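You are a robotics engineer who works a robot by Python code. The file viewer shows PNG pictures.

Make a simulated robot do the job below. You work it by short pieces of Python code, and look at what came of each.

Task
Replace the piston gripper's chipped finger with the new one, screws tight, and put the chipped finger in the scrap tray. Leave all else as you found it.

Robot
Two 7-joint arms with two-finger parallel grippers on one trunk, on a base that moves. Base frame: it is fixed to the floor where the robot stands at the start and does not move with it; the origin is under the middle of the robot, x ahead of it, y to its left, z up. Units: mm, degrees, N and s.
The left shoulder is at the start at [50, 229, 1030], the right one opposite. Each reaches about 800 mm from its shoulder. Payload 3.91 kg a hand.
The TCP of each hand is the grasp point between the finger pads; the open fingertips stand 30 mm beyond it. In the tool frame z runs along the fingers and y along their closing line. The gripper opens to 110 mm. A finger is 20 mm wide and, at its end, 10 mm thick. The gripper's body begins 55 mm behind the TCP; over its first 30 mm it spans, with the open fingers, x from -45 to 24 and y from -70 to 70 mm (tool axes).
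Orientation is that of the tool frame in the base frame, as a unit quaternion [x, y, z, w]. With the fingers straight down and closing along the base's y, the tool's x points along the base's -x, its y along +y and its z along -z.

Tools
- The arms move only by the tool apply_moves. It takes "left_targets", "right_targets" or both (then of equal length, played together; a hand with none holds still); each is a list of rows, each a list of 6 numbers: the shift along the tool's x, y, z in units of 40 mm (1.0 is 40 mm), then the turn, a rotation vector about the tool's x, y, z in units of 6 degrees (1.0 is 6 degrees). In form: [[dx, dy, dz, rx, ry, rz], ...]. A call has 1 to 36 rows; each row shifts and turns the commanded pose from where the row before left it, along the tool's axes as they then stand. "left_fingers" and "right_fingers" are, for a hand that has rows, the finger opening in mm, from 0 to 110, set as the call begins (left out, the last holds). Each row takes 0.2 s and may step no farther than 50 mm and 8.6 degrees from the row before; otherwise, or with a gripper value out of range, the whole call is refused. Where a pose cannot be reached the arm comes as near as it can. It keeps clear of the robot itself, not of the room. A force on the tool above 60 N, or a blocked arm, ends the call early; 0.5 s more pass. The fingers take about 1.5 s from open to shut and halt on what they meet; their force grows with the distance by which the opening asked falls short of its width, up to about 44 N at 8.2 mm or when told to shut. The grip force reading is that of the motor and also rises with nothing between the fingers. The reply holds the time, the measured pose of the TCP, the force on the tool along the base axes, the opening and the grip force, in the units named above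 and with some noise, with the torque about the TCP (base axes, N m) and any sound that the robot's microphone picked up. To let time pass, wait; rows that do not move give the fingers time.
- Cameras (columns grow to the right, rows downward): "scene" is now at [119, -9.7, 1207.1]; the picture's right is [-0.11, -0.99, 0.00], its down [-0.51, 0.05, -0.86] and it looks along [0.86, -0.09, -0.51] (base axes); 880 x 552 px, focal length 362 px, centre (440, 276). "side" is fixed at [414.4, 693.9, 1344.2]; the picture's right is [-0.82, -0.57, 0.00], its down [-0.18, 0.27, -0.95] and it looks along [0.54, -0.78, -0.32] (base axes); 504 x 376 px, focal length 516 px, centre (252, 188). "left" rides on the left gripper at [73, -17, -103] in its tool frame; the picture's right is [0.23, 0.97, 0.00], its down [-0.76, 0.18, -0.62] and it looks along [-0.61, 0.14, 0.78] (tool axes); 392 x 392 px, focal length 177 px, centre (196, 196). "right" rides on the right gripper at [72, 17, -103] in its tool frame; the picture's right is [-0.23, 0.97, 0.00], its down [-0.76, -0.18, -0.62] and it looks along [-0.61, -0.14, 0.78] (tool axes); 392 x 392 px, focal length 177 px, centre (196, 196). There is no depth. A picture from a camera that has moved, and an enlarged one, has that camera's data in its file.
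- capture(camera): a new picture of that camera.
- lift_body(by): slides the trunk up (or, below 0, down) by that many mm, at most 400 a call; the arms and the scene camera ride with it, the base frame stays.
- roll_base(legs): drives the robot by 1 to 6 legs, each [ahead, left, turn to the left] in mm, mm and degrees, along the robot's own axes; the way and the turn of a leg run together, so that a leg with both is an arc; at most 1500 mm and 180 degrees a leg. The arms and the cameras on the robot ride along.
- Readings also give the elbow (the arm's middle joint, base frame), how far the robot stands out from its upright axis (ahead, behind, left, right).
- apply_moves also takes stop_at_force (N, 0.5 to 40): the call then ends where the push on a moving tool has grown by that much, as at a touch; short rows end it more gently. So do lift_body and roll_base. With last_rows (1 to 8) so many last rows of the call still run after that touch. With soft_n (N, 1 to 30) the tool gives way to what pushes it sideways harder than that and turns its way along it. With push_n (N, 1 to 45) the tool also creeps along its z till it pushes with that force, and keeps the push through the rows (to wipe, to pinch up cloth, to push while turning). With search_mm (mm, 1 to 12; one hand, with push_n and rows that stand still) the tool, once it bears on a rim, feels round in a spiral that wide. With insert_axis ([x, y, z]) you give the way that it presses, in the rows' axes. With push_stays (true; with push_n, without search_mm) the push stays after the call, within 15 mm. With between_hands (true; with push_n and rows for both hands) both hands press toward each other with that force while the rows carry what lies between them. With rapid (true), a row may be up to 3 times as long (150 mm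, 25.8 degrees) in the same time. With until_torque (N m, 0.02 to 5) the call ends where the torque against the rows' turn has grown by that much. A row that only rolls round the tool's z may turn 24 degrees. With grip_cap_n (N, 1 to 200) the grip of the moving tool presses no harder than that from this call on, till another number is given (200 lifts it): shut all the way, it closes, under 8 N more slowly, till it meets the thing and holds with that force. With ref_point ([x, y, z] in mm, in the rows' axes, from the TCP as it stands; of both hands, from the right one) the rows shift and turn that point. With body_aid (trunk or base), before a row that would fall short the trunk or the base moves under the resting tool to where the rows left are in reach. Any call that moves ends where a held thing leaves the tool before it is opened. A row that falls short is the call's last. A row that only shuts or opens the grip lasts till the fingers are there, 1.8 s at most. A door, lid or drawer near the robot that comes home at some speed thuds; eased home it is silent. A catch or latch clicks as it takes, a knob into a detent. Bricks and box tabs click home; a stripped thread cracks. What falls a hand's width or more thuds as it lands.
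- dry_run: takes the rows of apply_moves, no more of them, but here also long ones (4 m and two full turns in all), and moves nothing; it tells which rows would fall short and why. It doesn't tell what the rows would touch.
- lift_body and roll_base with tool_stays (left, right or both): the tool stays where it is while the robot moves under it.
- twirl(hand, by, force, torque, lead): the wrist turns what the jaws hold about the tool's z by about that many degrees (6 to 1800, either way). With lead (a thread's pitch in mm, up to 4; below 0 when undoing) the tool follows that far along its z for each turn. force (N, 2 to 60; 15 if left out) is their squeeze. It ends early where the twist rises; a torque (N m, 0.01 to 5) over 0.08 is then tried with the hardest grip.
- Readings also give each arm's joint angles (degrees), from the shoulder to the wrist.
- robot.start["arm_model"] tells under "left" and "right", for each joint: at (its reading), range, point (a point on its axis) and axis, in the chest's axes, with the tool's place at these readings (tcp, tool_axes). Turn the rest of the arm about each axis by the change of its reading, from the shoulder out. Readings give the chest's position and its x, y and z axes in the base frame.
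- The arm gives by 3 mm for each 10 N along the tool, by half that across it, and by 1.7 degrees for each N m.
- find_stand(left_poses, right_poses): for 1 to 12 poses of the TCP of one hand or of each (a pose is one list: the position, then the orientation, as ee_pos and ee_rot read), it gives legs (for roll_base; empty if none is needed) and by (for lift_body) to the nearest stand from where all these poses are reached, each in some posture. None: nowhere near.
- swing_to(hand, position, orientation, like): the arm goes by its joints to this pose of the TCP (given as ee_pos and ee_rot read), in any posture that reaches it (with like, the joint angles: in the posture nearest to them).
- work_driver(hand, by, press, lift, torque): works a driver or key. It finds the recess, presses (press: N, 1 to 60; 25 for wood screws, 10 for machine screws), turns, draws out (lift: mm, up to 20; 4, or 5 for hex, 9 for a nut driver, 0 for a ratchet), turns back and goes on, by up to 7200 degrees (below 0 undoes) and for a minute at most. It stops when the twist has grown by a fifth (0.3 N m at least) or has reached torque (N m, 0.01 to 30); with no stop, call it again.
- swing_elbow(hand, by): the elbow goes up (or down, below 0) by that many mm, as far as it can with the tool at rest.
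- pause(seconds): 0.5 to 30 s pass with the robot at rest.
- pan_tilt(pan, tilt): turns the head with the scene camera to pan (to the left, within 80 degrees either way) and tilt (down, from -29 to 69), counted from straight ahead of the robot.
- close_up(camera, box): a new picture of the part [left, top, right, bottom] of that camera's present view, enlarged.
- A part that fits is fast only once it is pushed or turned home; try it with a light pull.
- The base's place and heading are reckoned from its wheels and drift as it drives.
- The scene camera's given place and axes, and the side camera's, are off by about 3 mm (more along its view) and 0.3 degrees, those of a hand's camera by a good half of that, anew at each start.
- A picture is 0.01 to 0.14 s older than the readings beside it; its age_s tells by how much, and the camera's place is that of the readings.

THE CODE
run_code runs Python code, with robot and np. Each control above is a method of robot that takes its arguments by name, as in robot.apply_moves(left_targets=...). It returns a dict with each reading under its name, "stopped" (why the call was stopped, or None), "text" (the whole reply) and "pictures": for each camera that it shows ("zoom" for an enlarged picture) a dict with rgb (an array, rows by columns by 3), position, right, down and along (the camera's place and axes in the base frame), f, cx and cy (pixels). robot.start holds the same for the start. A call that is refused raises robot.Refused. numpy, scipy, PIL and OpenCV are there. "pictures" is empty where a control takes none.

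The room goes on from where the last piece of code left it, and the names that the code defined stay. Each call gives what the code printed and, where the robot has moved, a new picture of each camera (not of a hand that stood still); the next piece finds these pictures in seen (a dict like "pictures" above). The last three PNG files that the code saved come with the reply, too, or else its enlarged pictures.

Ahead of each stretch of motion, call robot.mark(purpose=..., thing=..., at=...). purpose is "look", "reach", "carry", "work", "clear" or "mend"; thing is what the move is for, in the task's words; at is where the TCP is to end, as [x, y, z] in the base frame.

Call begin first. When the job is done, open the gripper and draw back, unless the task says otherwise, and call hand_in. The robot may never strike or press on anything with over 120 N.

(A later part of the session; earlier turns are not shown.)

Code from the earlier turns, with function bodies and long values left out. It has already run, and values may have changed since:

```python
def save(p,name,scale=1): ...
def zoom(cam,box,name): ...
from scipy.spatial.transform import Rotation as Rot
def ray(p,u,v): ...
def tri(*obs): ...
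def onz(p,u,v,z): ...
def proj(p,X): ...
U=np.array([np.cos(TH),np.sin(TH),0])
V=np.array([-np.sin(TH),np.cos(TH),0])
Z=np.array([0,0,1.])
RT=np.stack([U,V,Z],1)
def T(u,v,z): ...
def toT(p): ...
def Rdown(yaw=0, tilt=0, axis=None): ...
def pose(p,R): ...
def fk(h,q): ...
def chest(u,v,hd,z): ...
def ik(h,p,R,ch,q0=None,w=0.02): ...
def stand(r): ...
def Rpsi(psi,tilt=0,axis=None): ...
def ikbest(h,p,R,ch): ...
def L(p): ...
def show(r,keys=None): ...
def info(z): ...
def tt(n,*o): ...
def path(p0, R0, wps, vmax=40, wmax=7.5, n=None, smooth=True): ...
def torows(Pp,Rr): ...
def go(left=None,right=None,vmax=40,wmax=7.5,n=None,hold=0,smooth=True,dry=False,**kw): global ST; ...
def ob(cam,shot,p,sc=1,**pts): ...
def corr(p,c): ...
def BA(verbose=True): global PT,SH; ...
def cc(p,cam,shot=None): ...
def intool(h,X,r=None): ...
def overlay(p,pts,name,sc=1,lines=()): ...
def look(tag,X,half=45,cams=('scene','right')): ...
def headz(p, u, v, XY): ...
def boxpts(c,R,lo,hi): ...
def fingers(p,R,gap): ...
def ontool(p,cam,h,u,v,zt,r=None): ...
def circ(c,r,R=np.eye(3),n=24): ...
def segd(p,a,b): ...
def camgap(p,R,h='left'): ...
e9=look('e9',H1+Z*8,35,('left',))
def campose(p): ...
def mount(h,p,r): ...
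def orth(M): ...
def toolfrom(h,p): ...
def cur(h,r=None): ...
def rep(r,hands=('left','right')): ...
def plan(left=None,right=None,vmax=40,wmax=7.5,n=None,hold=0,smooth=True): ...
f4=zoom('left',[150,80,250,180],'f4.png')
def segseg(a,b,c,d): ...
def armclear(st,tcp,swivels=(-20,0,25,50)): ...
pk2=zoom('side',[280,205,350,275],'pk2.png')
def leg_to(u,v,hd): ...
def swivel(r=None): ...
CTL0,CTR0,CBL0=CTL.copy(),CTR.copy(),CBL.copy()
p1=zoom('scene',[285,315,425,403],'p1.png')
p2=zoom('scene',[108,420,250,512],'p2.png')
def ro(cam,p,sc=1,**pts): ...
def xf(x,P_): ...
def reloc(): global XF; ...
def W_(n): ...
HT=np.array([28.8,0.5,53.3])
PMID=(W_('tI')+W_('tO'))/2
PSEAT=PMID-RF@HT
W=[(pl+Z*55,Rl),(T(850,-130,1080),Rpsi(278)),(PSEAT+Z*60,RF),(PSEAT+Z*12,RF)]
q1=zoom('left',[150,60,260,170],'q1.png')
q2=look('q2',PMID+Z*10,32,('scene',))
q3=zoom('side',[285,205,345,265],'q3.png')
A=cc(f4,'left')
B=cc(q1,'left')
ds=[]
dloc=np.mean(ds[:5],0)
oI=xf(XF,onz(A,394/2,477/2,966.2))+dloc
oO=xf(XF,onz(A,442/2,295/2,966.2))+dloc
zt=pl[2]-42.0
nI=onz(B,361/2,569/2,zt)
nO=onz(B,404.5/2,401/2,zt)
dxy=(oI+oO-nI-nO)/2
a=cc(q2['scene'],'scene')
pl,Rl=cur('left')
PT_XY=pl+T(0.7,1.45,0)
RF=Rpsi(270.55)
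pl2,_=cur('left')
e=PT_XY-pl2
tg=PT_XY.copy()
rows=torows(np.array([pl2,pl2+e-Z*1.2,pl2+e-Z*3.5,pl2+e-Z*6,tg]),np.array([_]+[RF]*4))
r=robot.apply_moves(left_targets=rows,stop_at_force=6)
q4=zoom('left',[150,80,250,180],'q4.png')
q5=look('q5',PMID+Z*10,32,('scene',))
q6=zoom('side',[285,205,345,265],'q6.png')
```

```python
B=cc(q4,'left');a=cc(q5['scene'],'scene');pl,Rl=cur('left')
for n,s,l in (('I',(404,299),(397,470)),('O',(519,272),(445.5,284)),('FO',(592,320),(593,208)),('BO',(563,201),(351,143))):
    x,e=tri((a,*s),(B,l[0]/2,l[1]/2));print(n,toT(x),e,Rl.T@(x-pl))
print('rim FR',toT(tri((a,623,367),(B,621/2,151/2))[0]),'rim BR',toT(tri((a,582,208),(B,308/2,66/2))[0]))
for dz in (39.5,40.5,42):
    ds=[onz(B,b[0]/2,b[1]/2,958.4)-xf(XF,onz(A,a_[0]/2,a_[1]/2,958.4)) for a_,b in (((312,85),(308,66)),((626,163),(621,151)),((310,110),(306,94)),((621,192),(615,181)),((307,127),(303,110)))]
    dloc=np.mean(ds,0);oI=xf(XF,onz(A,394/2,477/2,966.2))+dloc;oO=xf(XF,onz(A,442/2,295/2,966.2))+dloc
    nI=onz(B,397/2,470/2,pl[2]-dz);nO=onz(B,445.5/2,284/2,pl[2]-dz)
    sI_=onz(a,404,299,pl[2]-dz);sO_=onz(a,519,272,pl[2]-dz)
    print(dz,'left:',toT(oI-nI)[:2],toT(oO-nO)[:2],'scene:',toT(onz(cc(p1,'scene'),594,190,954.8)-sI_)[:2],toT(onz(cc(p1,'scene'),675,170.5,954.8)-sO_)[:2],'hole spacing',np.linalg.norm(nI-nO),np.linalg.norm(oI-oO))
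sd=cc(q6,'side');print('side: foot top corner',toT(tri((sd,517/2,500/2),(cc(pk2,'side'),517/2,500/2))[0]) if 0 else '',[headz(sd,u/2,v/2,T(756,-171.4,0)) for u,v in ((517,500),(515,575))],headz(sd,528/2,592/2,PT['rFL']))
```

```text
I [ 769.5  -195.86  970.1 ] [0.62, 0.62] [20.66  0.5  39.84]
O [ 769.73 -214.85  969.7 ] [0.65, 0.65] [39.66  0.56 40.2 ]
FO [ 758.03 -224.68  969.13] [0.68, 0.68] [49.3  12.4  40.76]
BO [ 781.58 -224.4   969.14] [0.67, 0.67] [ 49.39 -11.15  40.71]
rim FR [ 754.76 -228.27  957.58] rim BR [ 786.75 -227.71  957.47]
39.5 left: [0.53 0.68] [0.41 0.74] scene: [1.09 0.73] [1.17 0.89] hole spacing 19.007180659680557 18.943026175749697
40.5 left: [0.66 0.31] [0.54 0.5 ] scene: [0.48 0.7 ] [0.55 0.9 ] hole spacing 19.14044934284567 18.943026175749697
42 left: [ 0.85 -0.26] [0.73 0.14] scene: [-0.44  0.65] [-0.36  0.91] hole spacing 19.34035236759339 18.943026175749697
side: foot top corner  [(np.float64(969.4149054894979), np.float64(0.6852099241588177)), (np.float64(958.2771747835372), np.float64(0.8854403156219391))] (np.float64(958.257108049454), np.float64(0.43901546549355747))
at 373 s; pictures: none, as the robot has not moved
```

```python
robot.mark(purpose='work',thing='new finger',at=L(pl+T(0.6,0.6,-3.4)))
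r=go(left=[(pl+T(0.6,0.6,0),Rl)],n=1)
r=robot.apply_moves(left_targets=[[0]*6]*2,push_n=10,search_mm=2);ST=r;rep(r,['left'])
q4=zoom('left',[150,80,250,180],'q4.png');save(q4,'q4.png',2)
q5=look('q5',PMID+Z*10,32,('scene',))
q6=zoom('side',[285,205,345,265],'q6.png');save(q6,'q6.png',2)
```

```text
left T [ 769.93 -175.31 1009.89] lean [-0.1   0.12] psi 270.9 F [-0.6 -0.3 -2.1] M [0.02, 0.01, 0.0] gap 23.7 gf 44.1
   q [103.1, 38.5, -118.8, 123.7, -92.6, 67.4, 14.3] elbow [ 816.   97. 1319.]
stopped: None | clock 373.1 | chest [ 392.1 -182.4 1268.6]
  > stops so far: 2
left T [ 769.71 -176.28 1006.17] lean [0.41 0.31] psi 271.6 F [ 1.5  1.9 -1.9] M [0.1, -0.01, -0.03] gap 23.7 gf 43.7
   q [101.9, 38.5, -118.0, 123.9, -94.1, 68.3, 15.7] elbow [ 814.   96. 1313.]
stopped: stopped in row 2 (left hand): it sank and bears again, or is held from two sides; the commanded pose is now the measured one | clock 386.6 | chest [ 392.1 -182.3 1268.4]
  > the left tool went since the first touch: [-0.2, -0.2, -2.5]
  > stops so far: 2
  > stopped in row 2 (left hand): it sank and bears again, or is held from two sides; the commanded pose is now the measured one
at 387 s; pictures: scene, left, side, q4.png, q5_scene.png, q6.png
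```

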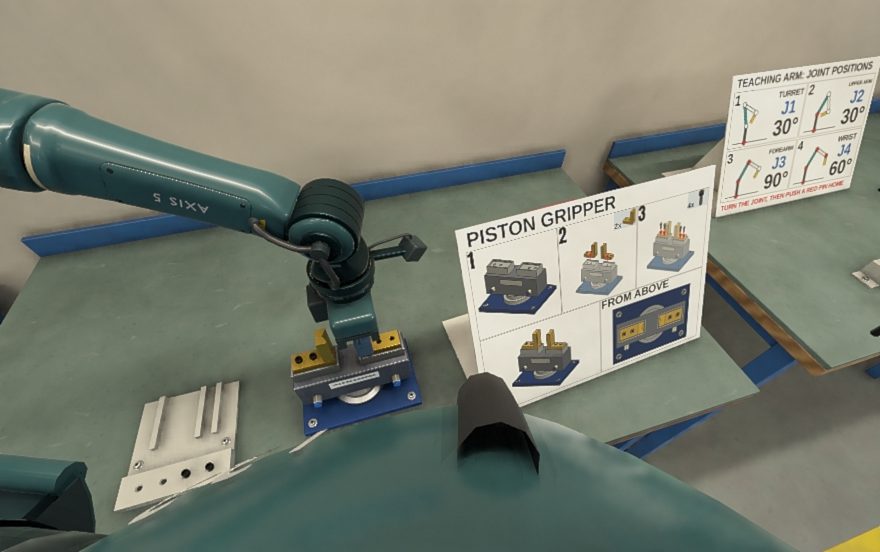

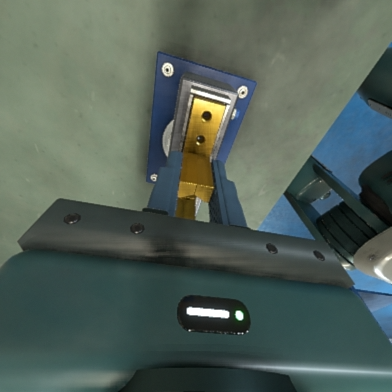

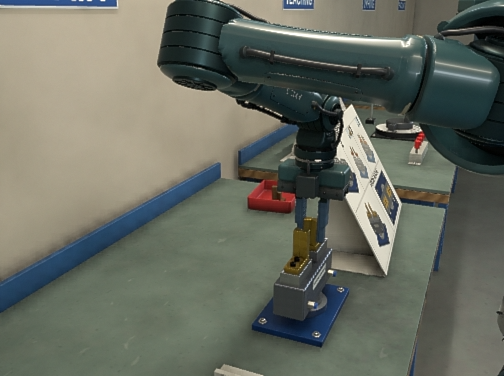

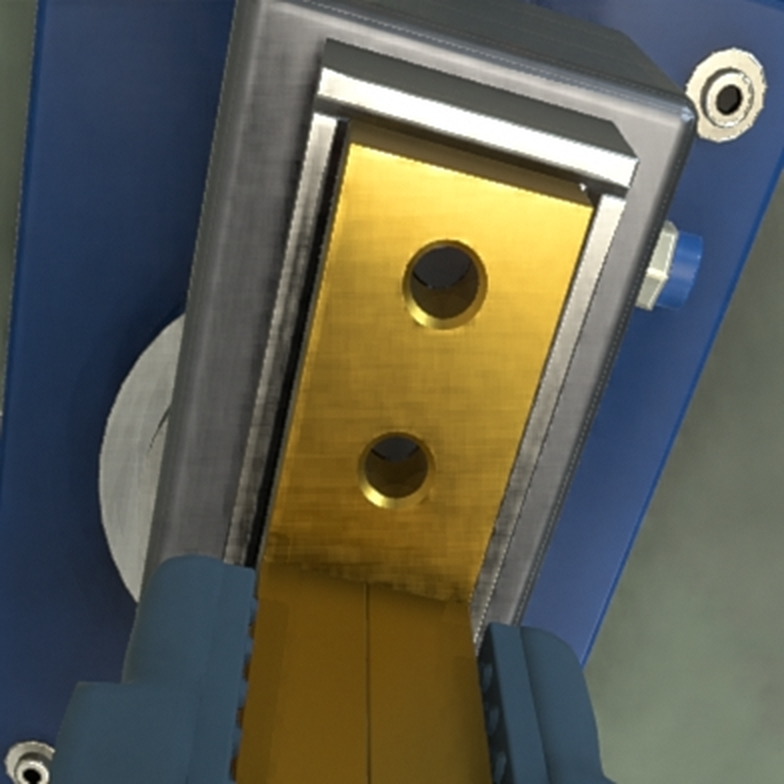

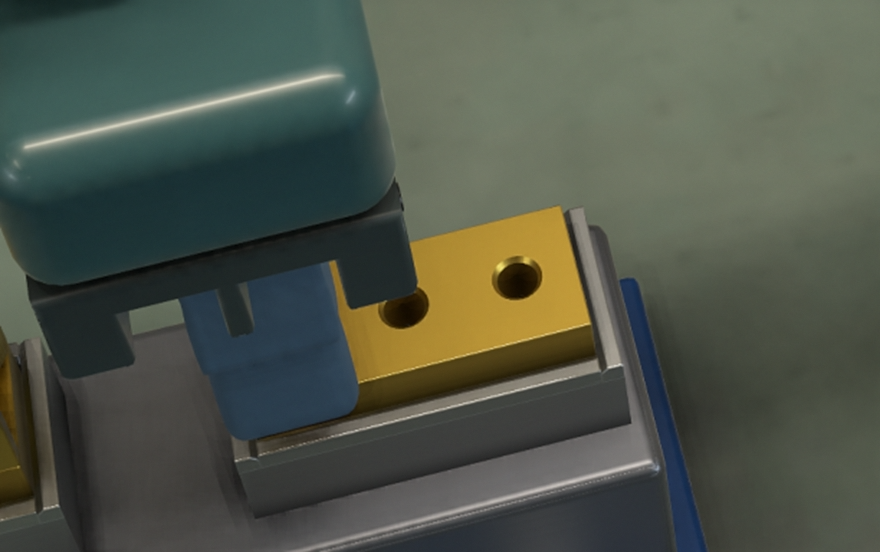

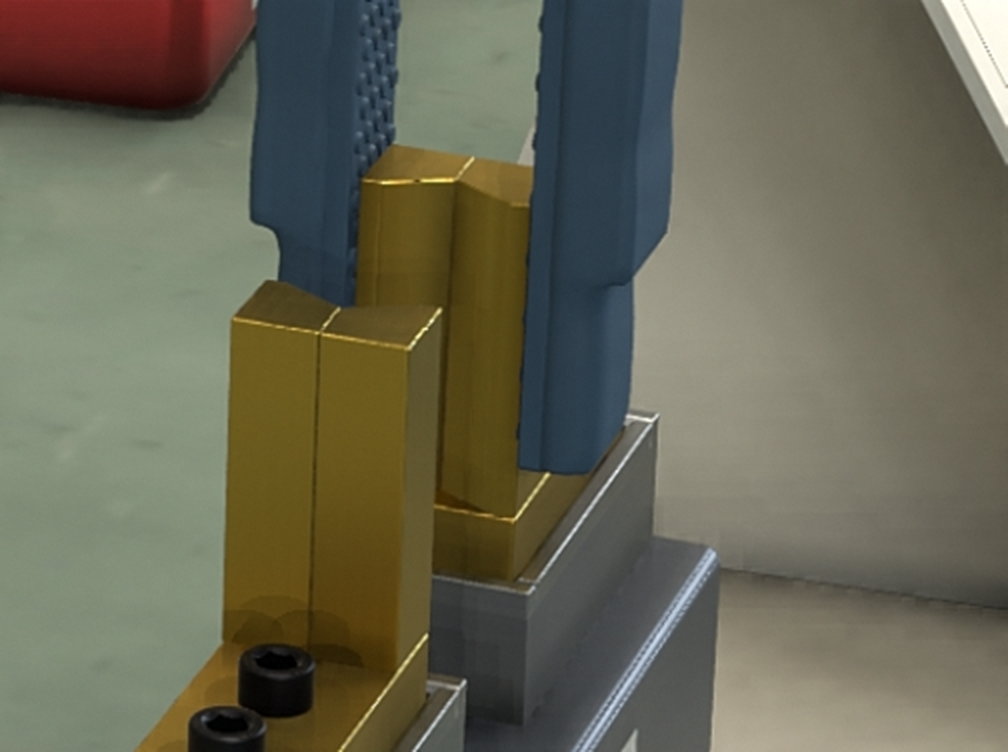

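```python
RF=Rpsi(270.8)
a=cc(p2,'scene');R1=onz(a,616,274,870.3);R2=onz(a,472,314,870.3);print(toT(R1),toT(R2),toT(W_('h1')),toT(W_('h2')))
G1=W_('h1')+V*1.5;G1[2]=893.2
robot.mark(purpose='clear',thing='new finger',at=L(cur('left')[0]+Z*55))
r=robot.apply_moves(left_targets=[[0]*6],left_fingers=36);ST=r
pl,Rl=cur('left')
W=[(pl+Z*62,RF),(T(745,-60,1062),RF),(G1+Z*70,RF),(G1+Z*18,RF)]
print(np.array([toT(x+RF@np.array([0,0,30])) for x in path(pl,Rl,W,32)[0]]).round(0).tolist())
go(left=W+[(G1,RF)],vmax=32,dry=True)
q4=zoom('left',[150,80,250,180],'q4.png');save(q4,'q4.png',2)
```

```text
[696.93  63.17 870.3 ] [696.66  93.46 870.3 ] [696.37  63.87 861.77] [695.94  93.89 861.89]
[[768.0, -177.0, 977.0], [768.0, -177.0, 992.0], [767.0, -176.0, 1014.0], [766.0, -166.0, 1032.0], [761.0, -143.0, 1037.0], [755.0, -114.0, 1035.0], [750.0, -85.0, 1033.0], [743.0, -58.0, 1026.0], [735.0, -35.0, 1012.0], [727.0, -12.0, 995.0], [718.0, 10.0, 977.0], [709.0, 32.0, 959.0], [702.0, 52.0, 940.0], [697.0, 63.0, 918.0], [696.0, 65.0, 896.0], [696.0, 65.0, 881.0]]
15 rows: left hand would fall short: row 8, 9, 10, 11 (row 8: joint 4 at its end (1 is at the shoulder); short by 10.0 mm and 0.0 degrees; another posture of the arm reaches the last pose; with body_aid the robot looks for a place from which the rows are in reach)
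at 387 s; pictures: scene, left, side, q4.png
```

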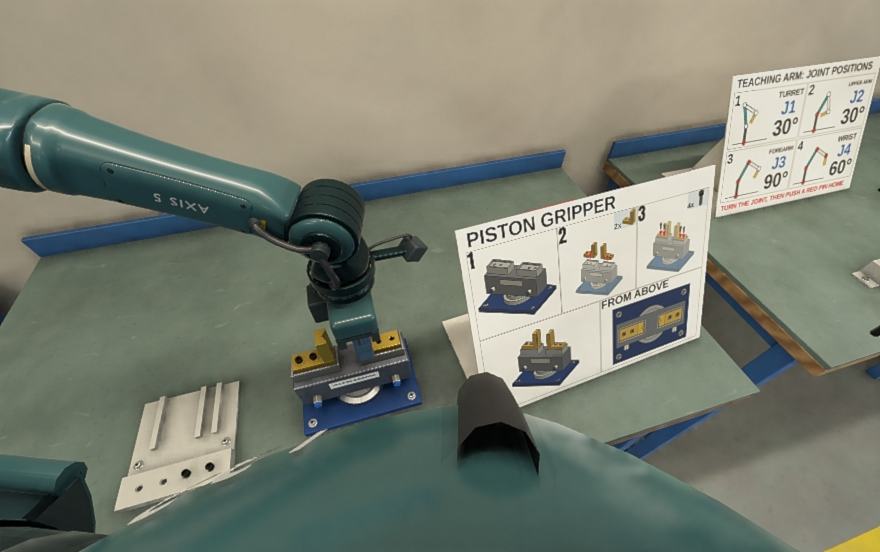

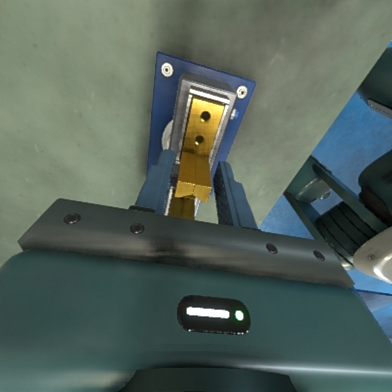

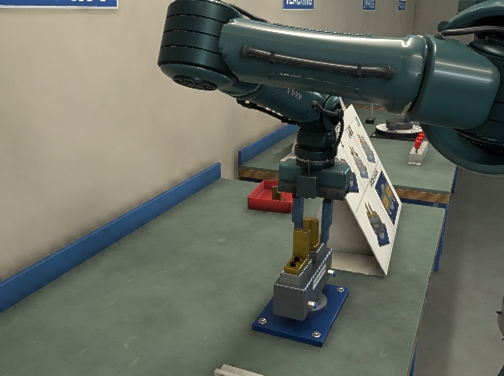

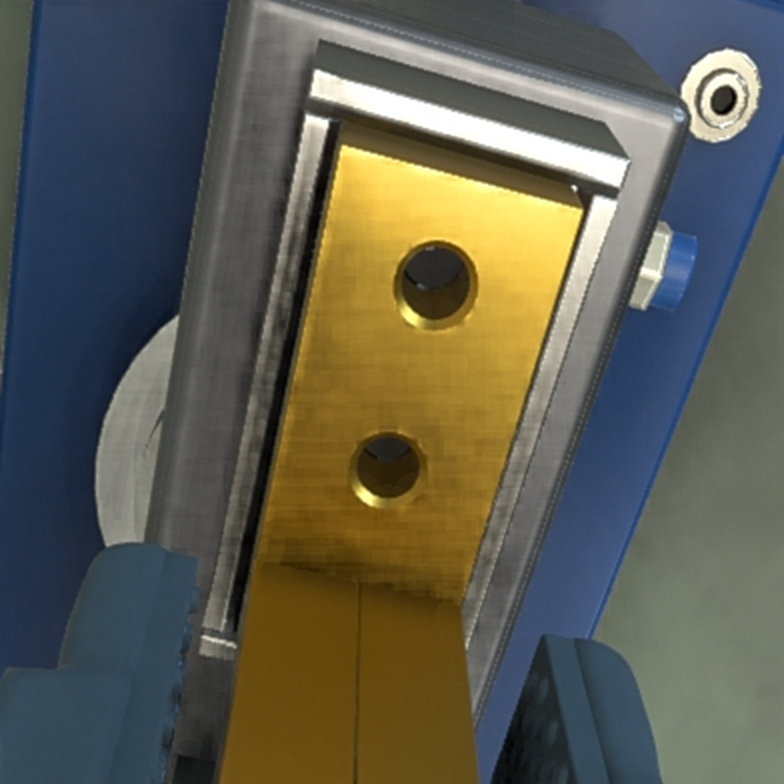

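```python
robot.mark(purpose='reach',thing='screw in the rack',at=L(G1))
r=go(left=[(pl+Z*66,Rl)],vmax=25)
lg=leg_to(375,-165,0.7);print(lg)
r=robot.roll_base(legs=[lg]);ST=r;rep(r);print(r['robot x, y, heading'],toT(r['robot x, y, heading'][:2]+[0]))
p3=look('p3',T(770,-150,965),55,('scene',))['scene']
p4=look('p4',T(710,100,862),45,('scene',))['scene']
```

```text
left T [ 768.72 -175.52 1073.04] lean [0.34 0.35] psi 271.6 F [-0.5 -0.5 -0.2] M [0.01, 0.02, 0.03] gap 35.4 gf 0.1
   q [108.9, 40.9, -111.7, 125.7, -83.9, 75.0, 13.1] elbow [ 803.  111. 1342.]
stopped: None | clock 388.6 | chest [ 392.  -182.4 1268.6]
  > stops so far: 2
[-19.6, 15.0, 21.0]
left T [ 727.24  -24.77 1072.43] lean [0.4  0.59] psi 292.2 F [0.4 0.  0.6] M [0.01, 0.01, 0.01] gap 35.4 gf 0.2
   q [108.9, 40.9, -111.7, 125.7, -83.9, 75.0, 13.1] elbow [ 660.  257. 1339.]
right T [ 658.92 -474.03 1268.55] lean [ 0.09 -0.29] psi 150.4 F [-0.6  1.3 -0.6] M [0.01, -0.01, 0.02] gap 4.0 gf 44.3
   q [125.4, 76.8, -85.4, 126.8, -58.2, 115.2, -92.5] elbow [ 502. -689. 1322.]
stopped: None | clock 390.4 | chest [ 375.1 -163.7 1268.4]
  > stops so far: 2
[399.4, -90.4, 11.6] [ 374.81 -164.95    0.  ]
at 390 s; pictures: scene, right, left, side, p3_scene.png, p4_scene.png
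```

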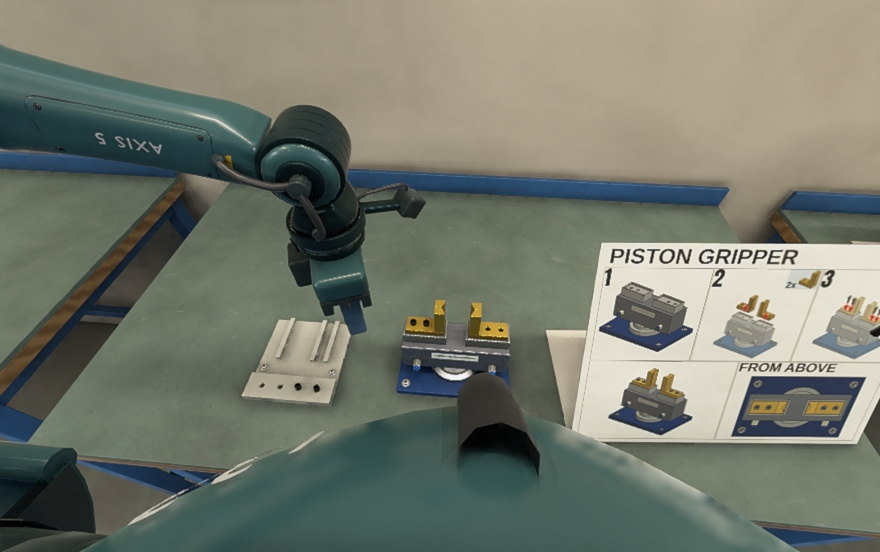

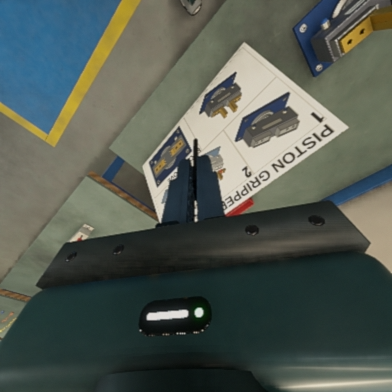

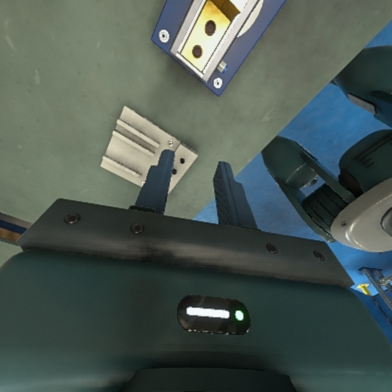

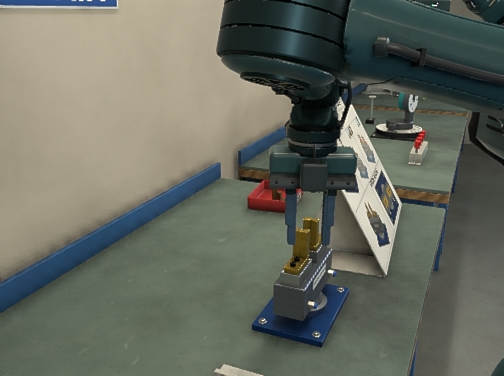

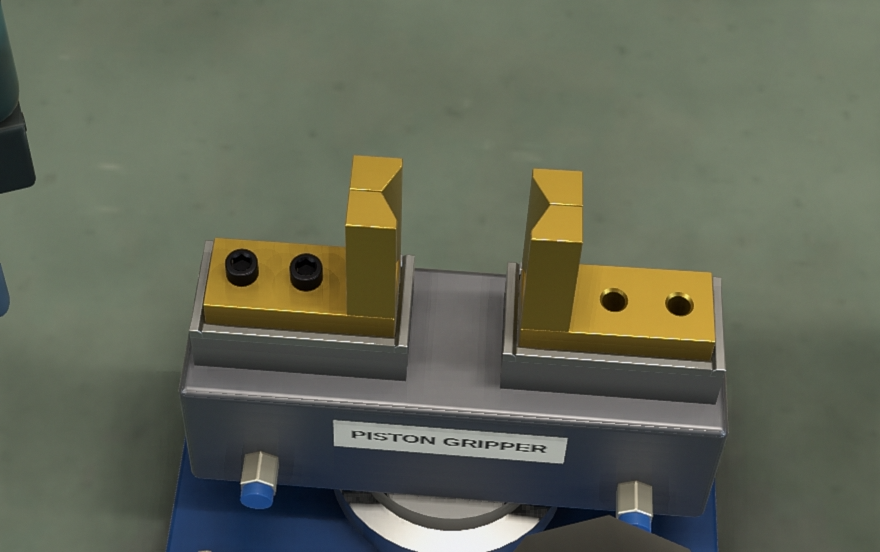

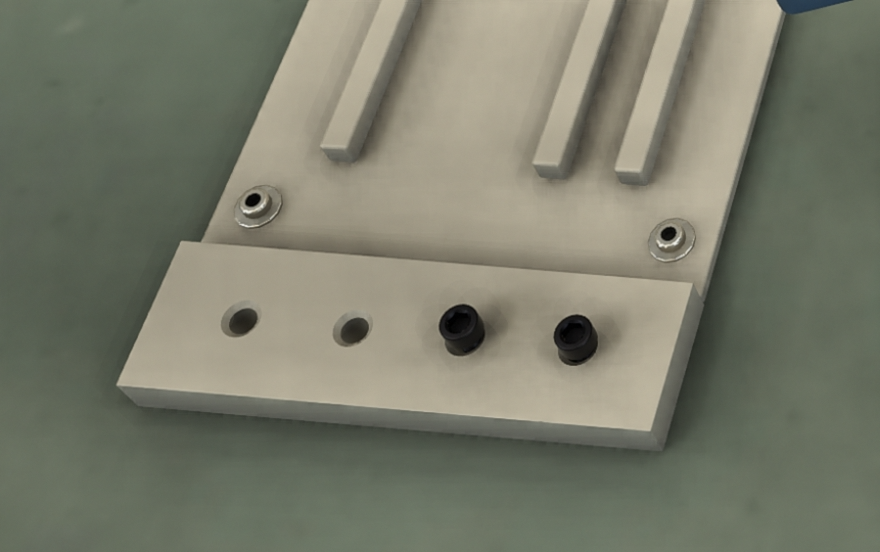

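```python
RO=[]
ro('scene',p3,hI=(614,300),hO=(679.5,303.5),lI=(305.5,268),lO=(240.5,263),t1=(397,227),t2=(346,225),t3=(353,156),t4=(402,158),rFL=(503,354),rFR=(725,371),fFO=(715,342),fBO=(712,273))
ro('scene',p4,h3=(352,328.5),h4=(241,319),bR=(668.5,233),bL=(252,200),blkBR=(692,283),blkFR=(651,431),rib1=(335,149),rib2=(546,165),rib3=(629,172))
reloc()
RF=Rpsi(270+XF[2])
a=cc(p4,'scene');R1=onz(a,573,332,870.3);R2=onz(a,458,322,870.3);print(toT(R1),toT(R2),toT(W_('h1')),toT(W_('h2')))
G1=(W_('h1')+R1)/2+V*1.5;G1[2]=893.2
robot.mark(purpose='reach',thing='screw in the rack',at=L(G1))
W=[(G1+Z*70,RF),(G1+Z*18,RF)]
go(left=W+[(G1,RF)],vmax=30,dry=True)
r=go(left=W,vmax=30,left_fingers=18)
s1=look('s1',R1,35,('scene','left'))
```

```text
shift [1.48 1.25 0.  ] turn 0.5669528905810722 rms 0.707110933004671 []
[698.16  61.64 870.3 ] [697.96  91.97 870.3 ] [697.45  62.46 861.77] [697.11  92.49 861.89]
9 rows: every row is in reach
left T [696.12  63.18 910.25] lean [-0.15 -0.15] psi 270.8 F [ 0.2  0.3 -0.1] M [0.0, -0.02, -0.01] gap 17.7 gf 0.1
   q [90.0, 54.9, -125.8, 125.2, -112.4, 61.4, -13.5] elbow [ 617.  307. 1252.]
stopped: None | clock 392.6 | chest [ 377.6 -164.1 1263.9]
  > stops so far: 2
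at 393 s; pictures: scene, left, side, s1_scene.png, s1_left.png
```

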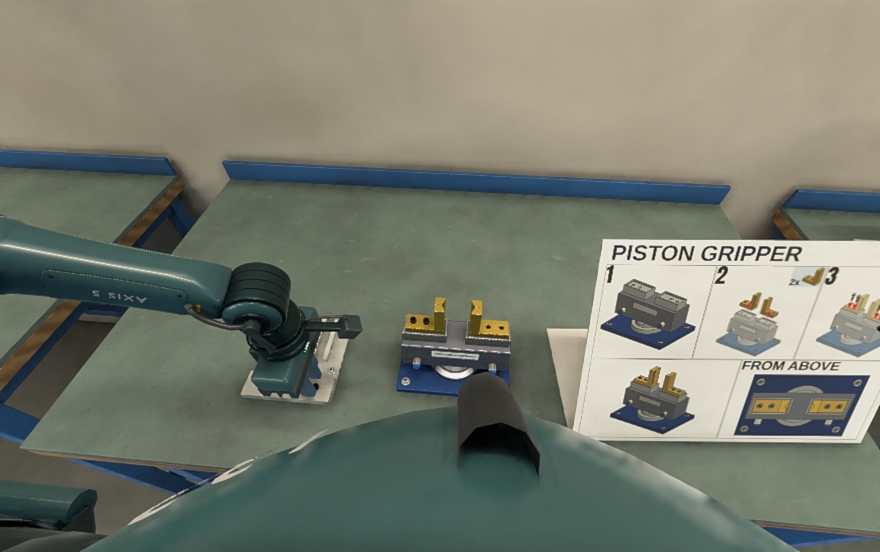

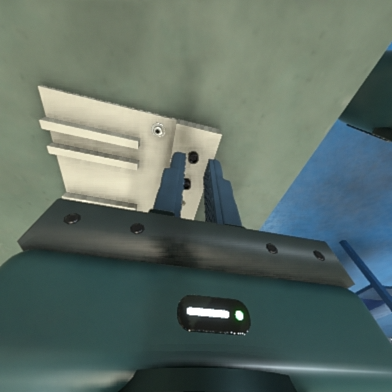

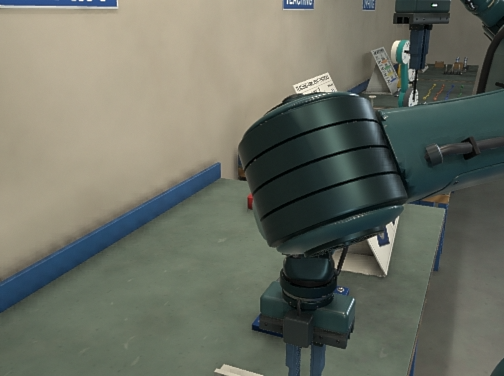

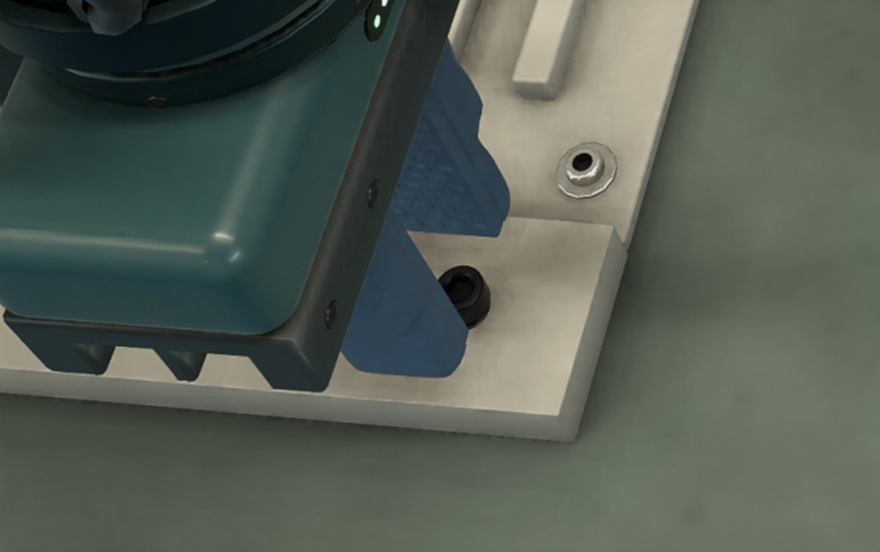

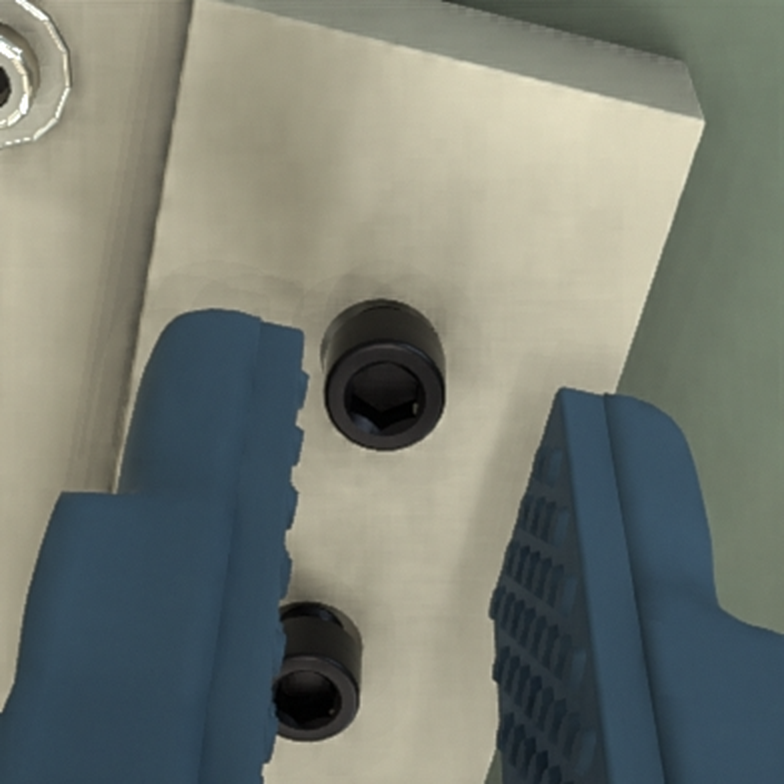

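```python
B=cc(s1['left'],'left');a=cc(s1['scene'],'scene')
R1,e=tri((a,461,287),(B,384/2,397/2));print(toT(R1),e,toT(onz(B,384/2,397/2,870.5)),toT(onz(B,310/2,698/2,870.5)))
print('blkFR',toT(tri((a,557,415),(B,703/2,121/2))[0]),toT(W_('blkFR')))
R1=onz(B,384/2,397/2,870.8);R2=onz(B,310/2,698/2,870.8)
G1=R1+V*1.5+U*0.3;G1[2]=893.4
r=go(left=[(G1+Z*8,RF),(G1,RF)],n=4,stop_at_force=5)
r=robot.apply_moves(left_targets=[[0]*6],left_fingers=0,grip_cap_n=20);ST=r;rep(r,['left'])
pl,Rl=cur('left');HEAD=Rl.T@(R1-pl);print(HEAD)
HO=W_('hO');HI=W_('hI')
robot.mark(purpose='carry',thing='outer screw',at=L(HO+Z*33))
r=go(left=[(pl+Z*22,Rl)],n=3)
s2=look('s2',R1+Z*14,35,('left',))
```

```text
[697.94  60.79 871.84] [0.26, 0.26] [697.82  61.75 870.5 ] [697.31  91.99 870.5 ]
blkFR [678.3   37.62 861.26] [677.95  37.21 861.34]
left T [699.02  64.47 894.72] lean [-0.2  -0.11] psi 270.3 F [-0.3 -0.   0.5] M [-0.02, 0.0, -0.01] gap 17.7 gf 0.2
   q [86.0, 54.7, -123.5, 123.4, -114.1, 61.5, -14.6] elbow [ 613.  309. 1234.]
stopped: None | clock 393.9 | chest [ 377.3 -163.5 1260. ]
  > stops so far: 2
left T [697.95  64.29 894.53] lean [-0.12 -0.  ] psi 270.3 F [-0.4  0.6  0.2] M [0.06, 0.0, -0.02] gap 8.7 gf 23.7
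   q [86.1, 54.7, -123.4, 123.2, -114.0, 61.5, -14.7] elbow [ 613.  309. 1234.]
stopped: None | clock 394.9 | chest [ 377.3 -163.6 1260.1]
  > stops so far: 2
[ 2.68  0.06 23.73]
left T [698.68  62.81 916.33] lean [-0.1  -0.23] psi 270.4 F [-1.2  0.1 -0.2] M [-0.01, 0.01, 0.01] gap 8.7 gf 23.5
   q [87.9, 55.8, -122.7, 125.0, -112.2, 63.1, -15.2] elbow [ 611.  312. 1250.]
stopped: None | clock 396.0 | chest [ 377.2 -165.1 1266. ]
  > stops so far: 2
at 396 s; pictures: scene, left, side, s2_left.png
```

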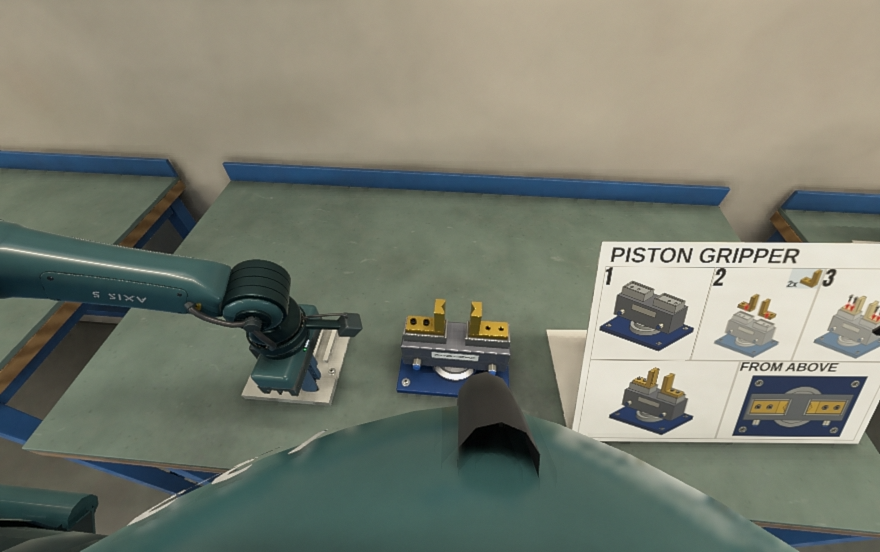

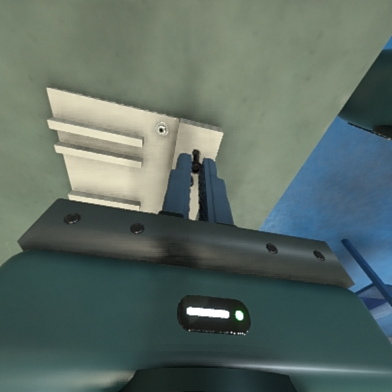

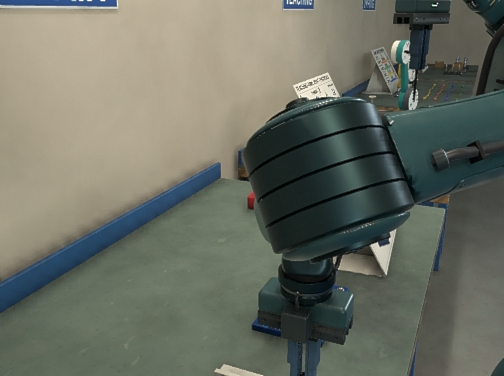

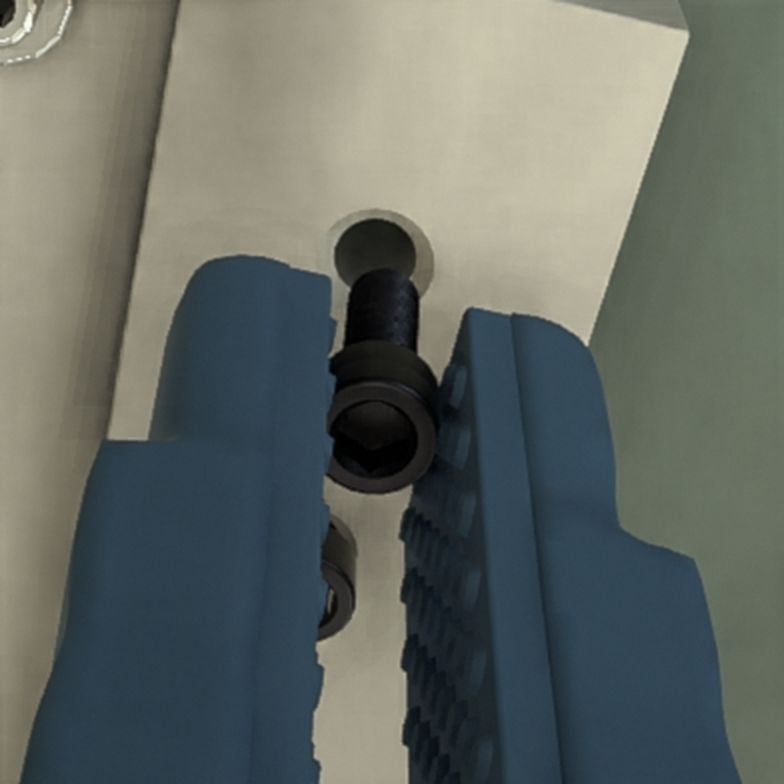

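```python
def ontool(p,cam,h,u,v,zt):
    o,d=ray(cc(p,cam),u,v);pp,R=toolfrom(h,p);o=R.T@(o-pp);d=R.T@d
    return o+d*(zt-o[2])/d[2]
print('earlier screw',ontool(e9['left'],'left','left',374/2,522/2,21.65),ontool(e9['left'],'left','left',374/2,384/2,43.65))
hz=23.3
hd_=ontool(s2['left'],'left','left',375/2,436/2,hz);STIP=ontool(s2['left'],'left','left',383/2,303/2,hz+22);print(hd_,STIP)
ax=(STIP-hd_)/np.linalg.norm(STIP-hd_)
def upright(R,ax,k=0.8):
    a=R@ax;rv=np.cross(a,-Z);return Rot.from_rotvec(k*rv).as_matrix()@R
RS=upright(RF,ax);print((RT.T@RS[:,2]*57.3).round(2))
CTL=xf(XF,CTL0);CTR=xf(XF,CTR0);CBL=xf(XF,CBL0)
PH=HO+Z*6-RS@STIP;print(toT(PH),'cam gap at the end',camgap(PH-Z*17,RS))
pl,Rl=cur('left')
W=[(pl+Z*45,RF),(T(745,-70,1080),RF),(PH+Z*62,RS),(PH,RS)]
print(np.array([toT(x+RS@STIP) for x in path(pl,Rl,W,30)[0]]).round(0).tolist())
go(left=W,vmax=30,dry=True)
r=go(left=W,vmax=30)
s3=look('s3',HO+Z*8,35,('left','scene'))
```

```text
earlier screw [ 1.12  0.2  21.65] [ 0.95  0.25 43.65]
[ 1.72  0.14 23.3 ] [ 1.51  0.87 45.3 ]
[  1.54  -0.43 -57.28]
[ 770.03 -214.2  1017.85] cam gap at the end 18.934569335867867
[[699.0, 61.0, 871.0], [699.0, 61.0, 886.0], [700.0, 58.0, 906.0], [704.0, 46.0, 927.0], [711.0, 27.0, 946.0], [718.0, 7.0, 964.0], [725.0, -13.0, 983.0], [732.0, -34.0, 1001.0], [739.0, -54.0, 1018.0], [746.0, -77.0, 1031.0], [751.0, -103.0, 1035.0], [756.0, -131.0, 1035.0], [760.0, -159.0, 1035.0], [765.0, -187.0, 1035.0], [769.0, -208.0, 1028.0], [770.0, -216.0, 1009.0], [770.0, -216.0, 987.0], [770.0, -216.0, 973.0]]
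17 rows: every row is in reach
left T [ 768.47 -214.89 1015.87] lean [ 1.57 -0.07] psi 270.4 F [ 0.1 -0.   0.1] M [0.05, 0.03, 0.03] gap 8.7 gf 23.8
   q [94.8, 4.5, -106.2, 94.1, -87.8, 73.9, -1.1] elbow [ 733.   73. 1288.]
stopped: None | clock 399.9 | chest [ 377.3 -164.  1267.2]
  > stops so far: 2
at 400 s; pictures: scene, left, side, s3_left.png, s3_scene.png
```

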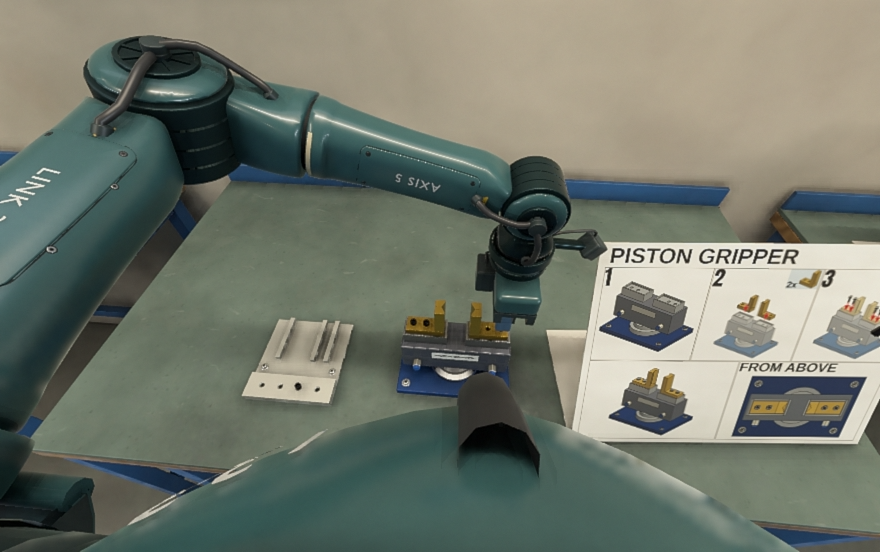

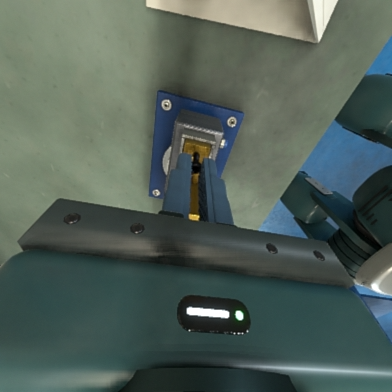

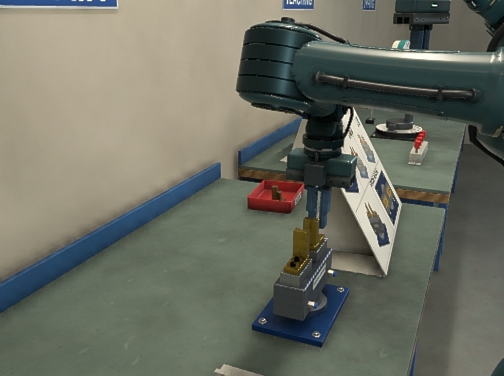

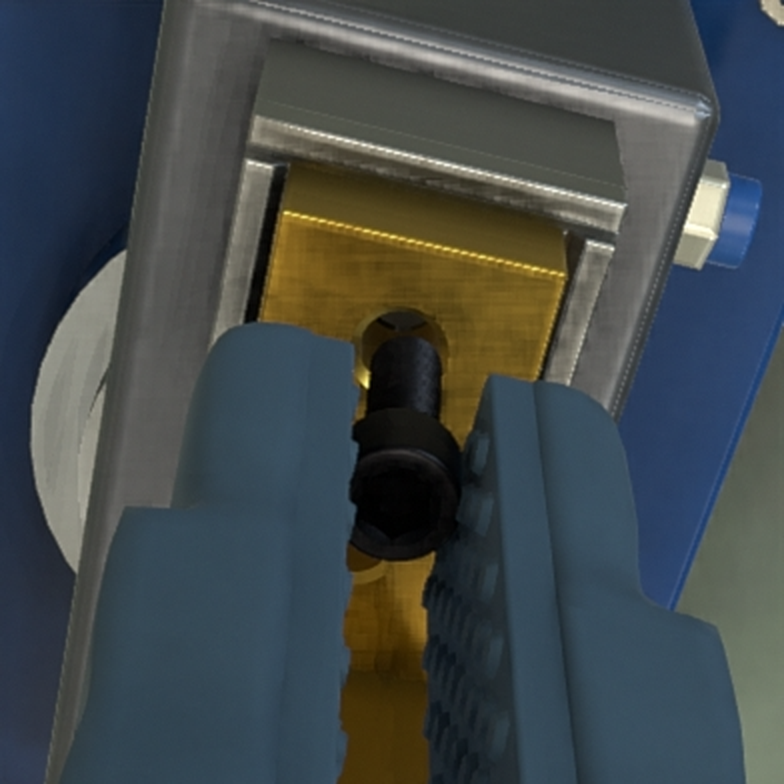

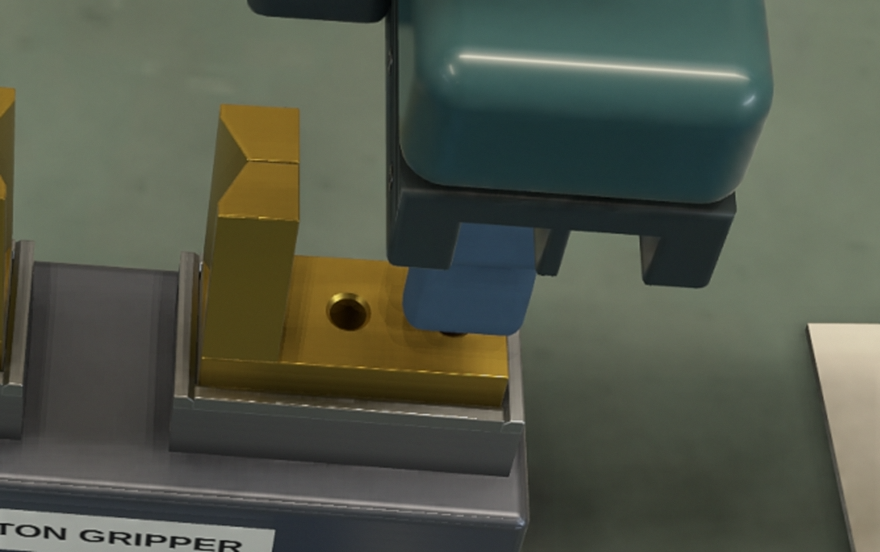

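```python
p=s3['left'];B=cc(p,'left');pl,Rl=toolfrom('left',p)
tp=pl+Rl@ontool(p,'left','left',405/2,370/2,hz+22);hh=onz(B,401.5/2,350/2,966.3)
print(toT(tp),toT(hh),toT(HO));d=hh-tp;d[2]=0;print(toT(d))
overlay(B,[],'o1.png',2,circ(hh,4.1)+circ(tp,3));
```

```text
[ 768.88 -216.48  970.56] [ 769.19 -216.12  966.3 ] [ 770.39 -216.06  966.56]
[0.31 0.36 0.  ]
at 400 s; pictures: o1.png
```

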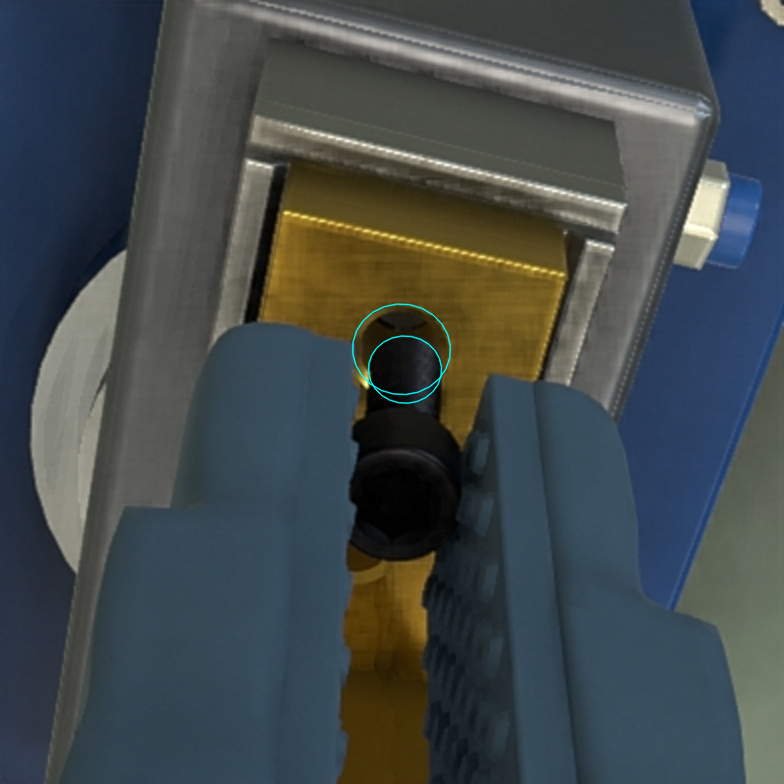

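```python
tg=pl+d;tg[2]=999.5
rows=torows(np.array([pl,pl+d-Z*2,pl+d-Z*5,pl+d-Z*9,pl+d-Z*13,tg]),np.array([Rl]*6))
r=robot.apply_moves(left_targets=rows,stop_at_force=4);ST=r;rep(r,['left'])
s4=look('s4',HO+Z*8,35,('left',))
```

```text
left T [ 769.58 -213.01  999.  ] lean [ 1.6  -0.12] psi 270.4 F [-0.   0.8  0.8] M [-0.03, 0.01, -0.01] gap 8.7 gf 23.6
   q [93.2, 4.3, -107.6, 93.7, -89.5, 72.5, -1.0] elbow [ 734.   70. 1277.]
stopped: None | clock 401.4 | chest [ 377.3 -164.  1267.2]
  > stops so far: 2
at 401 s; pictures: scene, left, side, s4_left.png
```

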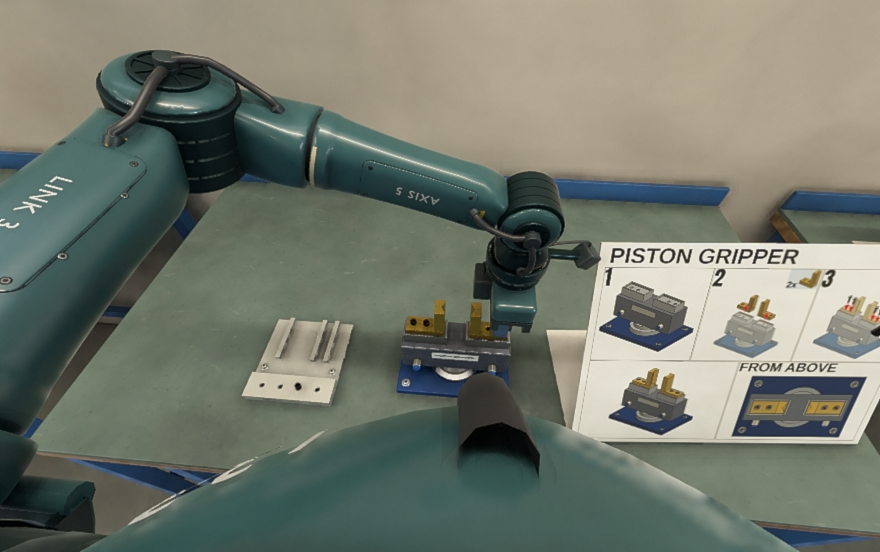

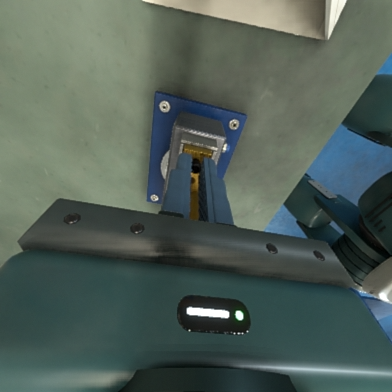

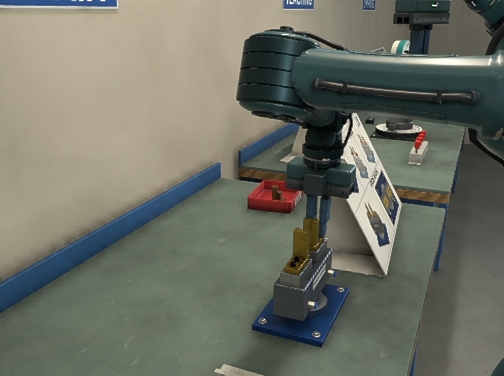

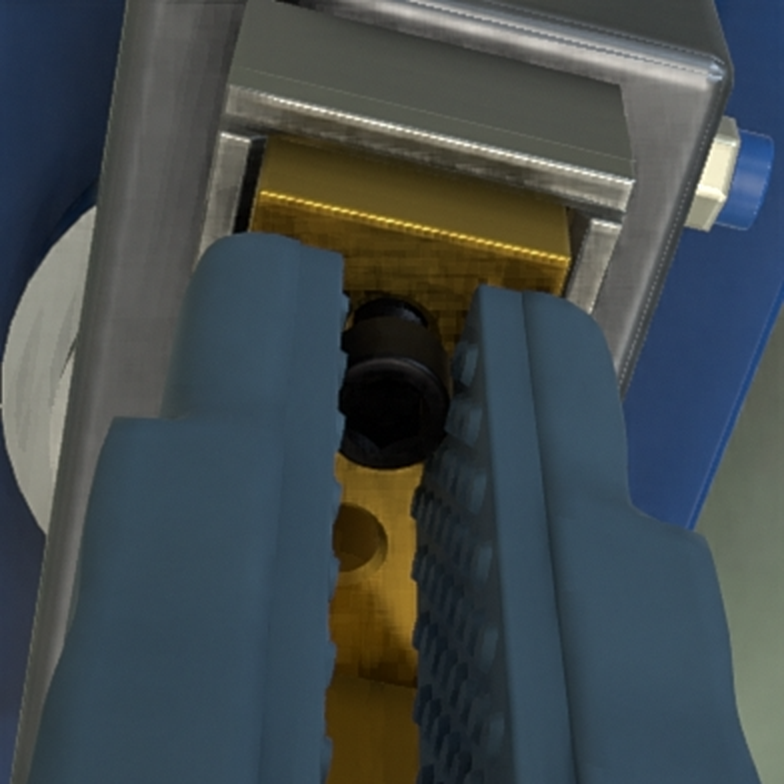

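```python
G2=R2-V*3.2+U*0.2;G2[2]=893.4
robot.mark(purpose='clear',thing='outer screw',at=L(cur('left')[0]+Z*60))
r=robot.apply_moves(left_targets=[[0]*6],left_fingers=18);ST=r
pl,Rl=cur('left')
robot.mark(purpose='reach',thing='screw in the rack',at=L(G2))
W=[(pl+Z*68,RF),(T(745,-70,1065),RF),(G2+Z*65,RF),(G2+Z*16,RF)]
print(np.array([toT(x+RF@np.array([0,0,30])) for x in path(pl,Rl,W,32)[0]]).round(0).tolist())
r=go(left=W,vmax=32)
s5=look('s5',R2,35,('left',))
s6=look('s6',HO,30,('scene',))
```

```text
[[770.0, -213.0, 969.0], [770.0, -213.0, 985.0], [769.0, -212.0, 1009.0], [768.0, -203.0, 1030.0], [764.0, -179.0, 1036.0], [758.0, -147.0, 1036.0], [753.0, -116.0, 1036.0], [747.0, -86.0, 1033.0], [741.0, -57.0, 1024.0], [733.0, -31.0, 1009.0], [726.0, -6.0, 992.0], [718.0, 20.0, 975.0], [711.0, 45.0, 958.0], [703.0, 69.0, 939.0], [699.0, 84.0, 918.0], [698.0, 89.0, 896.0], [698.0, 89.0, 879.0]]
left T [697.12  88.05 909.96] lean [ 0.06 -0.17] psi 270.7 F [ 0.6 -0.1  0.6] M [-0.02, 0.0, -0.03] gap 17.5 gf 0.1
   q [85.1, 60.4, -121.9, 123.9, -114.3, 62.2, -19.4] elbow [ 590.  327. 1247.]
stopped: None | clock 405.5 | chest [ 376.1 -164.6 1272.4]
  > stops so far: 2
at 406 s; pictures: scene, left, side, s5_left.png, s6_scene.png
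```

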